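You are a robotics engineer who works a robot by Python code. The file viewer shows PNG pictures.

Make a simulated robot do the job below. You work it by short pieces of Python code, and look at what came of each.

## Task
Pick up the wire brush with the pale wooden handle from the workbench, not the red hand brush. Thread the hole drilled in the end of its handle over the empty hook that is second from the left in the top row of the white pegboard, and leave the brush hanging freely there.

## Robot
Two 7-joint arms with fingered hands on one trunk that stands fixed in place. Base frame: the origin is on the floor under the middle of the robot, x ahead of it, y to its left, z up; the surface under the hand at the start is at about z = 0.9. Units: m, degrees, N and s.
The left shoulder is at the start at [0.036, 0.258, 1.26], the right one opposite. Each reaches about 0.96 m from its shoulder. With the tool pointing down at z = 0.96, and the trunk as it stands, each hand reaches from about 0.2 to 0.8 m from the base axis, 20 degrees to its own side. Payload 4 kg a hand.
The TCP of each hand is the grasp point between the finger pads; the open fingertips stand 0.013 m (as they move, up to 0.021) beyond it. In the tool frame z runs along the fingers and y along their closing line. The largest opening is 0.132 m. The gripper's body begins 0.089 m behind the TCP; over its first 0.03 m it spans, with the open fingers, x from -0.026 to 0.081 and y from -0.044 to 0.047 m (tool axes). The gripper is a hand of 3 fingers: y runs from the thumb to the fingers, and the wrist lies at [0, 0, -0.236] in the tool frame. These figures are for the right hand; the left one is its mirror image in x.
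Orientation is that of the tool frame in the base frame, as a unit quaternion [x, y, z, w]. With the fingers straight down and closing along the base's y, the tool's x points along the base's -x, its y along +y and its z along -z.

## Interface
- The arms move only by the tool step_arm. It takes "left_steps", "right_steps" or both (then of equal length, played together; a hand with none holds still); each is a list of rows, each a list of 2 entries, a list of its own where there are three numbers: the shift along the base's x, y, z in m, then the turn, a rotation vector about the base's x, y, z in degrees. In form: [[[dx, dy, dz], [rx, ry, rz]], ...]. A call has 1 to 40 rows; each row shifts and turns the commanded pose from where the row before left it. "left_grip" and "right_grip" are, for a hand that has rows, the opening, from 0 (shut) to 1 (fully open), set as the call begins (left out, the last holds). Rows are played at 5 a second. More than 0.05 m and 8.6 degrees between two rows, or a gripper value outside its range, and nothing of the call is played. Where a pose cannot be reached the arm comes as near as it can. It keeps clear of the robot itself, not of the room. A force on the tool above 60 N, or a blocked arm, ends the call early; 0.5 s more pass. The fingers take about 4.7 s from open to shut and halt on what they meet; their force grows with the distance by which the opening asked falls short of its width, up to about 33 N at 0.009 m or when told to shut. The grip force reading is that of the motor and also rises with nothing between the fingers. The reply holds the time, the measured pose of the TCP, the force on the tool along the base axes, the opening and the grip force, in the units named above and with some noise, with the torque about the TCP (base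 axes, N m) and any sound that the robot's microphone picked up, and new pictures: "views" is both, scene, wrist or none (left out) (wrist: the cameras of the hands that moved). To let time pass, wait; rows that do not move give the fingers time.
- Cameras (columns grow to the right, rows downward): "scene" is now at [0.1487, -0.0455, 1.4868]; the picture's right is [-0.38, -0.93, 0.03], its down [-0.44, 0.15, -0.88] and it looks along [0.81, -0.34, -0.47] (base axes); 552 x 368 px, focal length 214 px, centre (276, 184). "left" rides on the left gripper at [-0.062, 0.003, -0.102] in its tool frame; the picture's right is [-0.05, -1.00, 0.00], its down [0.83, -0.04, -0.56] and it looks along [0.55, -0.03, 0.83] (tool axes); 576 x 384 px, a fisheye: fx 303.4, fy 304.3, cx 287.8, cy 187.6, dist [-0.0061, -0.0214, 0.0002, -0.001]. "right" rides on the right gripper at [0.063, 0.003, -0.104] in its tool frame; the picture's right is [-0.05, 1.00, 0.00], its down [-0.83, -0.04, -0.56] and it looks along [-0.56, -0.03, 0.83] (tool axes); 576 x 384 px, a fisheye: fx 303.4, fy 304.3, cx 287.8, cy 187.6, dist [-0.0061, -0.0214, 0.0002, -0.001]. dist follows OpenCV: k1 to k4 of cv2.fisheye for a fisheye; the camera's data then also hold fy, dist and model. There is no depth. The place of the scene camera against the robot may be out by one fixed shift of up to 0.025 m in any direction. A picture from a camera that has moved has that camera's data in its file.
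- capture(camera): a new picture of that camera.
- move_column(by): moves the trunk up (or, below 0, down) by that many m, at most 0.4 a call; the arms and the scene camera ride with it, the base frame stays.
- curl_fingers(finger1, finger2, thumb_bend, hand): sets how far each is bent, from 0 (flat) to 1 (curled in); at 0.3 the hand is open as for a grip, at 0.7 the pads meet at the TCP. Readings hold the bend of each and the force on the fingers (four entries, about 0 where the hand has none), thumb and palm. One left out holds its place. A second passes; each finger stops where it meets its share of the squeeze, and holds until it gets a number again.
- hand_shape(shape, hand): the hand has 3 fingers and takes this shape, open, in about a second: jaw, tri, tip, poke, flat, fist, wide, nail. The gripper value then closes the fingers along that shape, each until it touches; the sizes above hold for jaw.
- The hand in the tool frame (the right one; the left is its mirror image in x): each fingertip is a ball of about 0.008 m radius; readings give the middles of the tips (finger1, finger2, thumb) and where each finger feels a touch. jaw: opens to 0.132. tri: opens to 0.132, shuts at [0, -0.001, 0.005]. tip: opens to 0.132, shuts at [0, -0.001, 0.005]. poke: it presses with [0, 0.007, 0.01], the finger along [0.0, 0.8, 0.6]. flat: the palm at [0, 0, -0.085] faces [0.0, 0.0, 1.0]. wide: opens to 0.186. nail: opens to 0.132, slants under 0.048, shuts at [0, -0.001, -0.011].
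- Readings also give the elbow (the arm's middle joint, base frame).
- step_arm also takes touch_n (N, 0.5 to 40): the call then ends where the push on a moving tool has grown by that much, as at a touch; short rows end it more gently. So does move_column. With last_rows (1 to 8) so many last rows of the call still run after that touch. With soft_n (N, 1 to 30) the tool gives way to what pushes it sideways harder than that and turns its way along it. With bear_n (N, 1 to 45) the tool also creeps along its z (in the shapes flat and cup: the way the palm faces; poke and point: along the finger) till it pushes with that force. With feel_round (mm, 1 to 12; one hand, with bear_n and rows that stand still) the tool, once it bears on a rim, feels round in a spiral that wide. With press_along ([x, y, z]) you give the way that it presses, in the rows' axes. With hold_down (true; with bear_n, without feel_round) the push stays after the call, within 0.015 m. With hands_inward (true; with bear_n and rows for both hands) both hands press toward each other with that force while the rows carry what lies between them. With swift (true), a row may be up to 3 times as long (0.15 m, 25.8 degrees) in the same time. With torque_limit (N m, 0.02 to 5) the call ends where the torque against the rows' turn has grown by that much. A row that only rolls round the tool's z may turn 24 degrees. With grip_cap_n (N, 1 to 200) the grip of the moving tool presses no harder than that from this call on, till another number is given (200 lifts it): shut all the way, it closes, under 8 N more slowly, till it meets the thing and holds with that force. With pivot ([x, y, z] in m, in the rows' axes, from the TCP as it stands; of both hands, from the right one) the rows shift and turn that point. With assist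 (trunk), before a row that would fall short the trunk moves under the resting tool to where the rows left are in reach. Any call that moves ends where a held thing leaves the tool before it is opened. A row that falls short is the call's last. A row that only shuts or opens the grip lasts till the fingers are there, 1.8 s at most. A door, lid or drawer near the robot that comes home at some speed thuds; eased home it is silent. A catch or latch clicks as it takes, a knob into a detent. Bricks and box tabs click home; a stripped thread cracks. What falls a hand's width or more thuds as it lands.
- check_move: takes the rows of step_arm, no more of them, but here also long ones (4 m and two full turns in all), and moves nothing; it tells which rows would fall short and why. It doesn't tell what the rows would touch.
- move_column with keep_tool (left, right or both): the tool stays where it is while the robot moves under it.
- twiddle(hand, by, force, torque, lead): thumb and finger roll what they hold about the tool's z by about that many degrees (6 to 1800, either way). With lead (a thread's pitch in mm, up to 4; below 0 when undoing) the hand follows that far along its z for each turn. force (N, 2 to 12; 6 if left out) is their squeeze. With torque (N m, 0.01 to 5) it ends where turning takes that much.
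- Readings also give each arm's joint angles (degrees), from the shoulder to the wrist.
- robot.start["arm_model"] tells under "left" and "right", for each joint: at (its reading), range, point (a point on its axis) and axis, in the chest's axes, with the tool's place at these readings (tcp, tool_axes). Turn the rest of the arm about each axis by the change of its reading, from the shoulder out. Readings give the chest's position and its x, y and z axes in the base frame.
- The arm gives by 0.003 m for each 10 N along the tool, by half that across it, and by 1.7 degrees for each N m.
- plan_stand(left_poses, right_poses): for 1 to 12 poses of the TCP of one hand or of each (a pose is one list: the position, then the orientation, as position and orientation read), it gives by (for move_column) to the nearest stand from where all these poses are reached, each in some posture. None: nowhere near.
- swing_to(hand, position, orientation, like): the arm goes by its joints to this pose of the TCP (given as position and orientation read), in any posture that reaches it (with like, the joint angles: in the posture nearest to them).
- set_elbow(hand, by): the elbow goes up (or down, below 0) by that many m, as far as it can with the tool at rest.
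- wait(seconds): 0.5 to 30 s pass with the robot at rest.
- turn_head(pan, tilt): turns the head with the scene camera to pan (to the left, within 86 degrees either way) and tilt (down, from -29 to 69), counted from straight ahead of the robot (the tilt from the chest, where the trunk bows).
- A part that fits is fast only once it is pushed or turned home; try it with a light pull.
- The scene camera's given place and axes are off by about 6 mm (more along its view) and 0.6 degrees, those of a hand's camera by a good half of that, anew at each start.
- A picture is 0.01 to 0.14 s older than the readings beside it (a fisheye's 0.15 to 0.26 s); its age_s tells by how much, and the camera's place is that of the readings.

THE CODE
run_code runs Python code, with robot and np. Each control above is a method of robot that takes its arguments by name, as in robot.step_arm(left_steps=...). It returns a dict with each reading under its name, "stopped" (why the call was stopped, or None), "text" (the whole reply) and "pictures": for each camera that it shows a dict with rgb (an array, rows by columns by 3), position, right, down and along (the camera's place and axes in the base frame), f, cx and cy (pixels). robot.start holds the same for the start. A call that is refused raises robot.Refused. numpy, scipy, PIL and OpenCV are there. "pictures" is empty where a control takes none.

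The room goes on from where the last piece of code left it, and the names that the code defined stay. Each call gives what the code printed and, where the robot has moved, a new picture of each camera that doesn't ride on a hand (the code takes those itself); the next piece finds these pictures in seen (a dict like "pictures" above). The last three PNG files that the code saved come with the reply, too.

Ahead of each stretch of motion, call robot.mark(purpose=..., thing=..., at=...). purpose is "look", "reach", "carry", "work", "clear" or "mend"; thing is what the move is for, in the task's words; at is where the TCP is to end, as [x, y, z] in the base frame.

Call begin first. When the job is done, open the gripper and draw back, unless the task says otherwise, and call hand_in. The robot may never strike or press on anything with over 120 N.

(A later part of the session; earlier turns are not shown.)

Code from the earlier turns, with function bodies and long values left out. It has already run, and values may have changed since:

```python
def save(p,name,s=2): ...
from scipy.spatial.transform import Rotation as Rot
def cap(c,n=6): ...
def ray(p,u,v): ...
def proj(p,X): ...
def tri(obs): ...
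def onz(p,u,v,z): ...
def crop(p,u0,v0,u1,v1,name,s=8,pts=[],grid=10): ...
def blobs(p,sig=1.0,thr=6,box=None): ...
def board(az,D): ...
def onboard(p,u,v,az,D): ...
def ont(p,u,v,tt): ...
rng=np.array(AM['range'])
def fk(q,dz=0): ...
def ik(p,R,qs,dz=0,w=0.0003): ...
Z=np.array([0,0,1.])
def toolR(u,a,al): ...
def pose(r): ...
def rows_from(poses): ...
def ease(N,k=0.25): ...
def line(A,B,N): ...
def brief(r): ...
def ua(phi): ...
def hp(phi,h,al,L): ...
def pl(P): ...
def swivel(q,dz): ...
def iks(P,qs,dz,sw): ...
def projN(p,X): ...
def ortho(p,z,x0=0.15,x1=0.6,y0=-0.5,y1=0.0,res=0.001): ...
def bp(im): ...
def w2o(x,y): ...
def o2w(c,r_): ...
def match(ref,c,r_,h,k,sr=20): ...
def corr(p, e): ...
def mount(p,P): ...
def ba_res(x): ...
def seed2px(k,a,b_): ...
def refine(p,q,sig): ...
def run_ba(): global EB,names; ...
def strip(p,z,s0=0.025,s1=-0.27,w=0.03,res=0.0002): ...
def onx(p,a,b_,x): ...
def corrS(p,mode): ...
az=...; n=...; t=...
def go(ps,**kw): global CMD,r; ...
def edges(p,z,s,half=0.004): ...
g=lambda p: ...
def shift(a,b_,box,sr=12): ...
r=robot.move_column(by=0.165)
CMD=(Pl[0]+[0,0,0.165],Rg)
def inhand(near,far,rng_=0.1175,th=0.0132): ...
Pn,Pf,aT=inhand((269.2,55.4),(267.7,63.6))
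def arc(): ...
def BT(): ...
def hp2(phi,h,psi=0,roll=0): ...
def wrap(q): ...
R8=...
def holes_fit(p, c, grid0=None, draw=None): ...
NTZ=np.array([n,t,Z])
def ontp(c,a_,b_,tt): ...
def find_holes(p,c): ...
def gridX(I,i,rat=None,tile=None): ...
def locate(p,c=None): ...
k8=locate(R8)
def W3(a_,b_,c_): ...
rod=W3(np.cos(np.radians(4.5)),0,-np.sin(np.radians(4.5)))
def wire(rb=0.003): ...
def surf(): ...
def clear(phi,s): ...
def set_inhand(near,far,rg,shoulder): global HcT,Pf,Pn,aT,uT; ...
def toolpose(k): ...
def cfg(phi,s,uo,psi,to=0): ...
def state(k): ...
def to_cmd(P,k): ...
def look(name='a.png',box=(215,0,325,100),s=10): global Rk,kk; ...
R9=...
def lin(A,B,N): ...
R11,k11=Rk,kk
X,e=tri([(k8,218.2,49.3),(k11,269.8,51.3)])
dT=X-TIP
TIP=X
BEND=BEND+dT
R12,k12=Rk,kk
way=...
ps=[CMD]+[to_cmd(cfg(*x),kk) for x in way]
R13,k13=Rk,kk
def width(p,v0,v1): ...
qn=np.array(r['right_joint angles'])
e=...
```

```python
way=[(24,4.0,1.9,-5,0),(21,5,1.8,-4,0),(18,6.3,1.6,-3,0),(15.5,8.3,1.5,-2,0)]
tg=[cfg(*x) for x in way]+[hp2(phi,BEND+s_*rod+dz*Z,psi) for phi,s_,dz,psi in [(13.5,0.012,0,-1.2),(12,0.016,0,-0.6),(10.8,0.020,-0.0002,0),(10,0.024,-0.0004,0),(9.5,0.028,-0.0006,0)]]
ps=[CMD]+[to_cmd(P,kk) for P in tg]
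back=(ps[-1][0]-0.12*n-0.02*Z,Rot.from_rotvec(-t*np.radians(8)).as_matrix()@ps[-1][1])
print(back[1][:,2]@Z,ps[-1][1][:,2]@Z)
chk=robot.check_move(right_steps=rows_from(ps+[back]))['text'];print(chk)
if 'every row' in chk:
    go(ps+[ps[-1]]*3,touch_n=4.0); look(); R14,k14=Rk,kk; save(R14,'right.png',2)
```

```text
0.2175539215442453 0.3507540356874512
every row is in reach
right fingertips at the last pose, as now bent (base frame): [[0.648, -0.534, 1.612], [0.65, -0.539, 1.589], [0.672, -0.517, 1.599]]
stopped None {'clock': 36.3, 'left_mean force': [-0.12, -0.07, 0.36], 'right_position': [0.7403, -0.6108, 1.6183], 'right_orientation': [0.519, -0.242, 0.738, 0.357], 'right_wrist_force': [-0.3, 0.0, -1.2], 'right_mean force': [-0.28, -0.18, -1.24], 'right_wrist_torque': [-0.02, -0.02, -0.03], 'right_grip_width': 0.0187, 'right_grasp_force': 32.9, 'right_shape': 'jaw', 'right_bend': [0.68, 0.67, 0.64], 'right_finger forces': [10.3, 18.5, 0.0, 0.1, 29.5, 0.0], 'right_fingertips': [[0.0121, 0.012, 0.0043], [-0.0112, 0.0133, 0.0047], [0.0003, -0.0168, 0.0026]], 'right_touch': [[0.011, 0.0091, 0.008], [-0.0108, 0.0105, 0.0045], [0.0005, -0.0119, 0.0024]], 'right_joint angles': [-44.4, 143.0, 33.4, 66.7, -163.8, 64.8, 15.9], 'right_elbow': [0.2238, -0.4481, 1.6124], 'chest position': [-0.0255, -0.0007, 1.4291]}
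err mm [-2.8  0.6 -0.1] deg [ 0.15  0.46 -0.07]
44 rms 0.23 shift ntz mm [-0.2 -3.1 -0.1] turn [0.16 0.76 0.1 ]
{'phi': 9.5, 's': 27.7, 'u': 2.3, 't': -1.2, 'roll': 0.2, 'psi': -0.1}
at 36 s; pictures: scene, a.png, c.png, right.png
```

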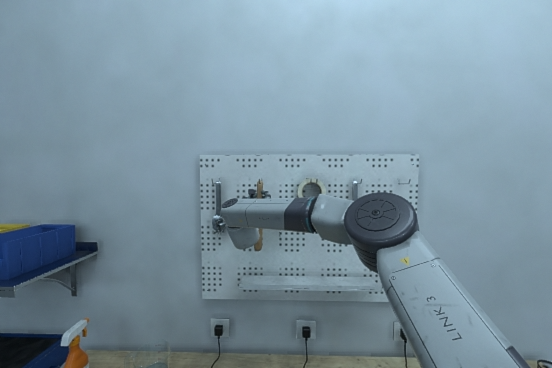

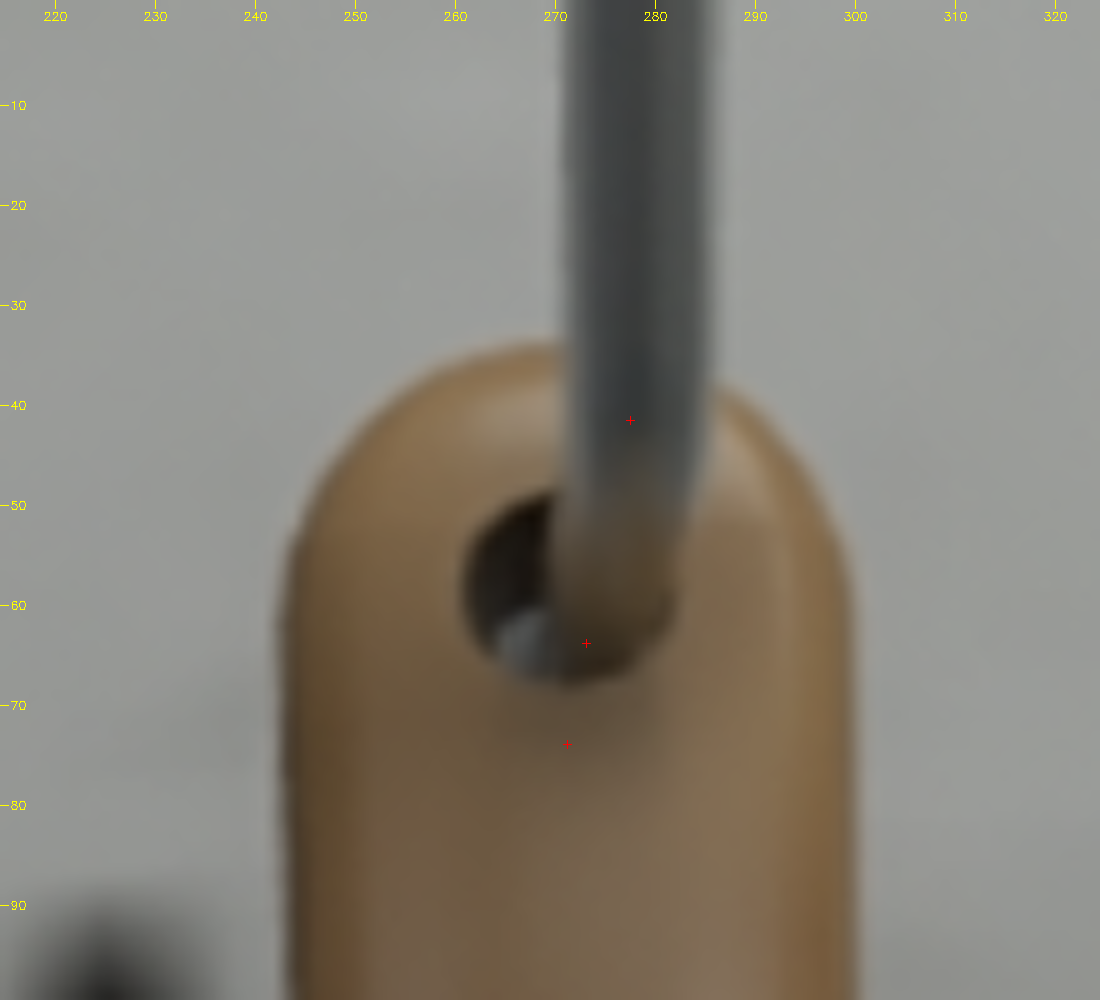

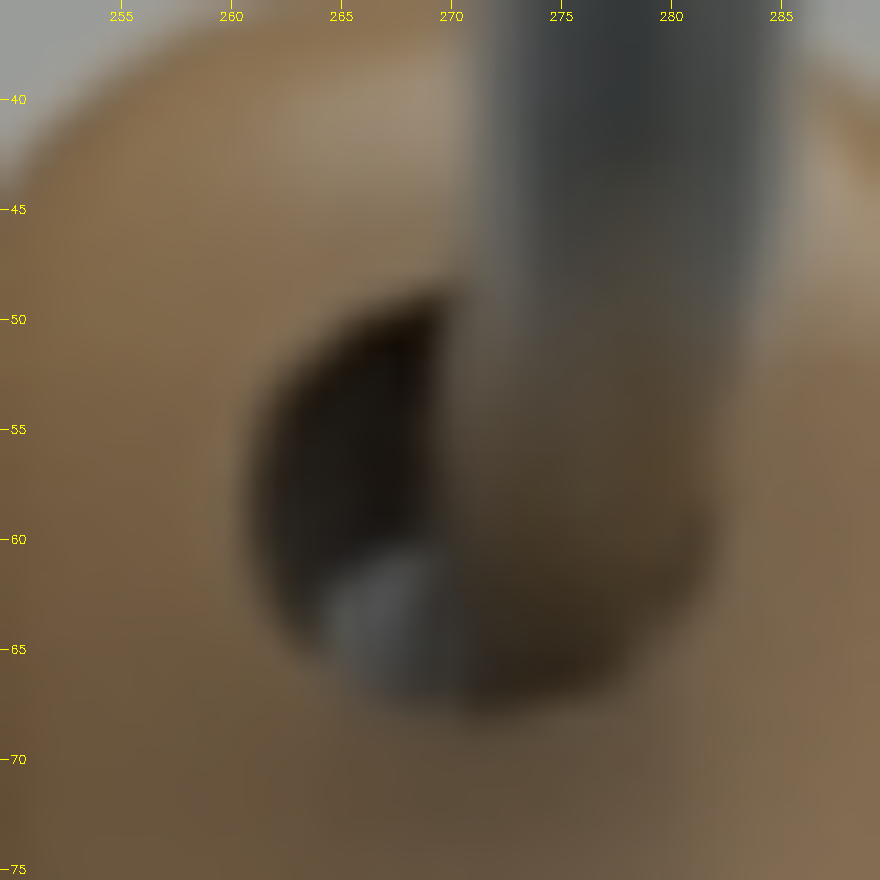

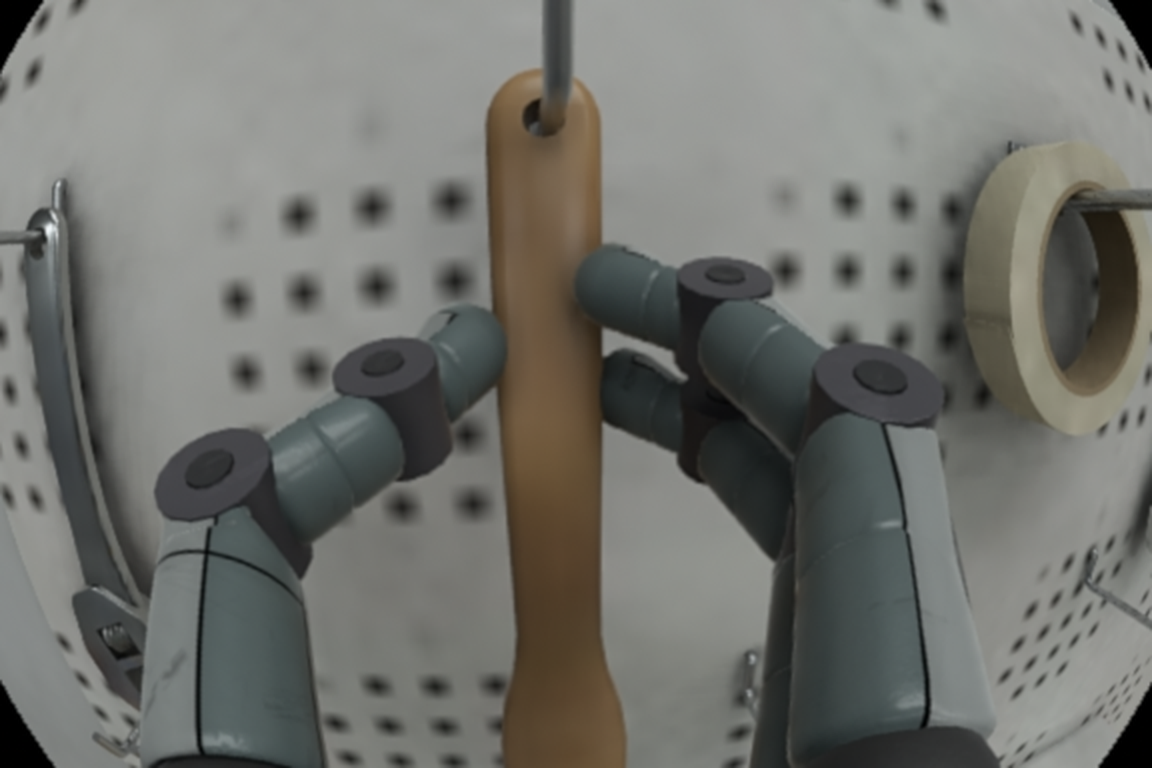

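```python
low=(CMD[0]-0.0015*Z+0.0008*t,CMD[1])
back=(low[0]-0.19*n-0.04*Z,Rot.from_rotvec(-t*np.radians(10)).as_matrix()@low[1])
ps=[CMD]+[low]*6+line(low,back,10)[1:]
chk=robot.check_move(right_steps=rows_from(ps))['text'];print(chk)
if 'every row' in chk:
    robot.mark(purpose="clear",thing="wire brush hanging on the hook",at=back[0].round(3).tolist())
    go(ps,right_grip=0.8)
    print(r['text'][-300:])
    R15=cap('right',4); save(R15,'right.png',2)
```

```text
every row is in reach
right fingertips at the last pose, as now bent (base frame): [[0.599, -0.485, 1.59], [0.6, -0.489, 1.567], [0.622, -0.467, 1.578]]
stopped None {'clock': 40.1, 'right_position': [0.6067, -0.4751, 1.5766], 'right_orientation': [0.583, -0.265, 0.69, 0.336], 'right_wrist_force': [-0.5, -0.3, 0.1], 'right_wrist_torque': [-0.01, 0.02, 0.02], 'right_grip_width': 0.1051, 'right_grasp_force': 0.2, 'right_shape': 'jaw', 'right_bend': [0.38, 0.38, 0.38], 'right_finger forces': [0.0, 0.0, 0.1, 0.1, 0.0, 0.0], 'right_fingertips': [[0.011, 0.0604, 0.005], [-0.0118, 0.0615, 0.006], [0.0003, -0.0622, 0.0053]], 'right_joint angles': [-24.7, 138.3, 32.4, 106.0, -149.9, 88.4, 11.5], 'right_elbow': [0.143, -0.4733, 1.6581], 'chest position': [-0.0281, -0.0007, 1.4284]}
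err mm [-2.9  1.1 -0.3] deg [0.16 0.21 0.17]
]
right_elbow: [0.143, -0.4733, 1.6581]
right joints allow a turn about the tool's z of: [170.0, -190.0]
trunk travel left (down, up): [-0.454, 0.007]
chest position: [-0.0281, -0.0007, 1.4284]
chest axes: [[1.0, 0.0, -0.0025], [0.0, 1.0, 0.0002], [0.0025, -0.0002, 1.0]]
head pan, tilt: [-44.1, 2.9]
at 40 s; pictures: scene, right.png
```

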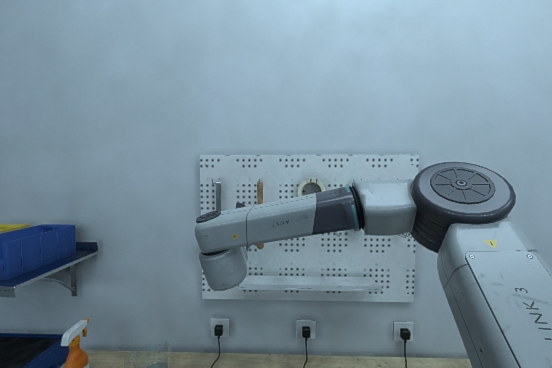

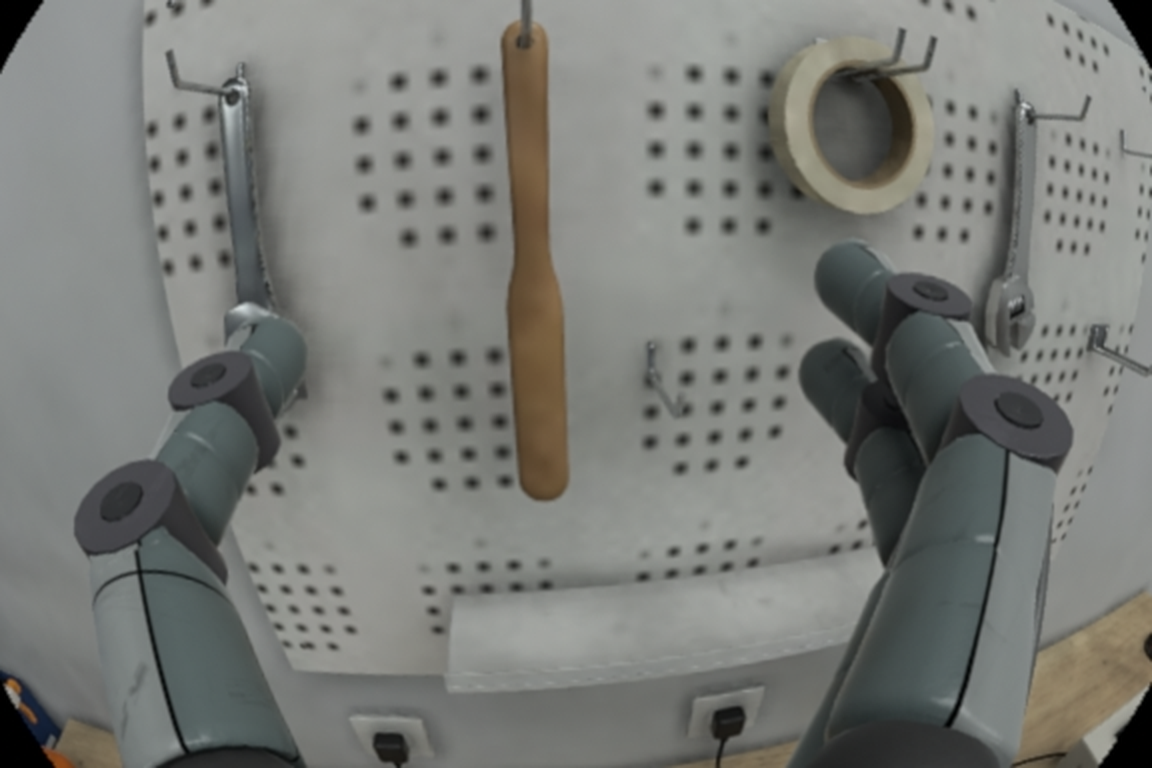

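```python
prev=R15
for s_ in [2.0,0.6,0.7]:
    r=robot.wait(seconds=s_); Rn=cap('right',4)
    print(r['clock'],'foot',shift(prev,Rn,(262,232,290,256)),'top',shift(prev,Rn,(248,12,278,32))); prev=Rn
kk=locate(Rn)
print('hole',onboard(kk,262.3,21,az,0.961),'foot',onboard(kk,272,250,az,0.95))
crop(Rn,200,0,330,270,'a.png',4,grid=20)
L3=cap('left',4); save(L3,'left.png',2)
```

```text
42.1 foot [ 0.32 -0.38  0.99] top [ 0.34 -0.48  0.98]
42.7 foot [0.06 0.03 1.  ] top [-0.01 -0.04  1.  ]
43.4 foot [ 0.01 -0.    1.  ] top [0.01 0.1  1.  ]
100 rms 0.05 shift ntz mm [-1.9 -4.8 -0.2] turn [0.15 0.63 0.16]
hole [-0.1027  1.6625] foot [-0.1028  1.4107]
at 43 s; pictures: scene, a.png, left.png
```

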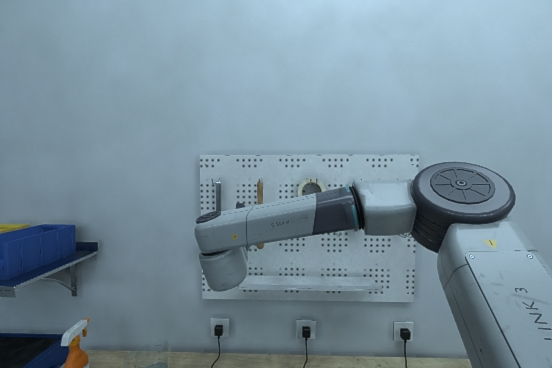

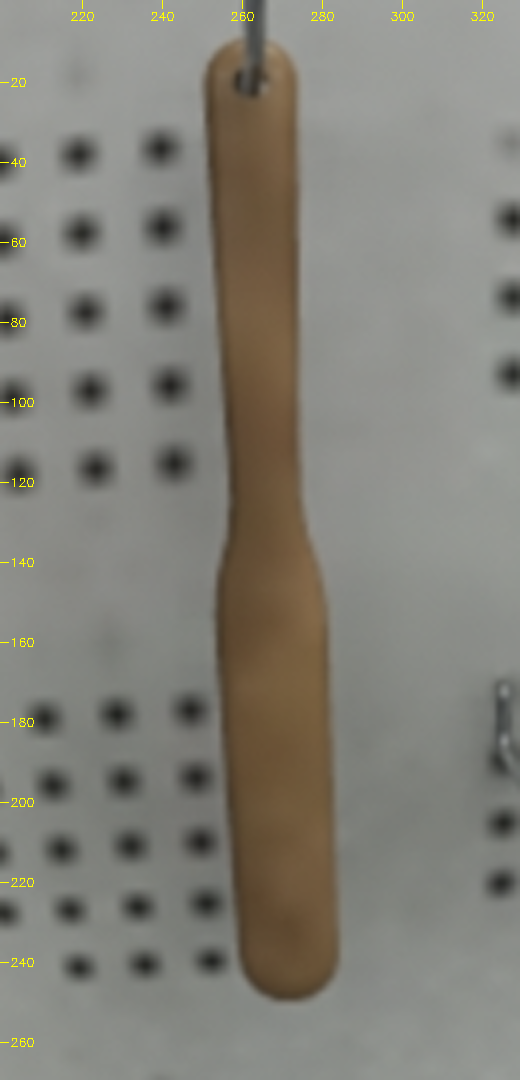

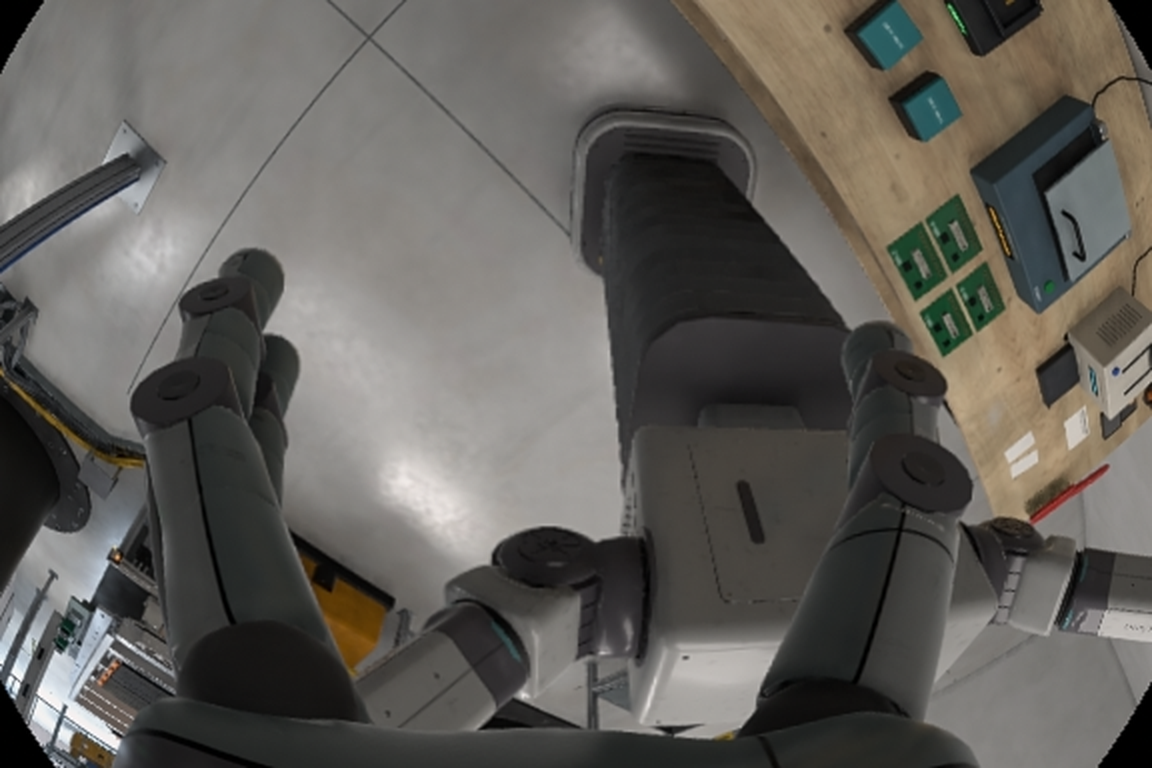

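Request:
hand_in()

```text
Handed in.
```

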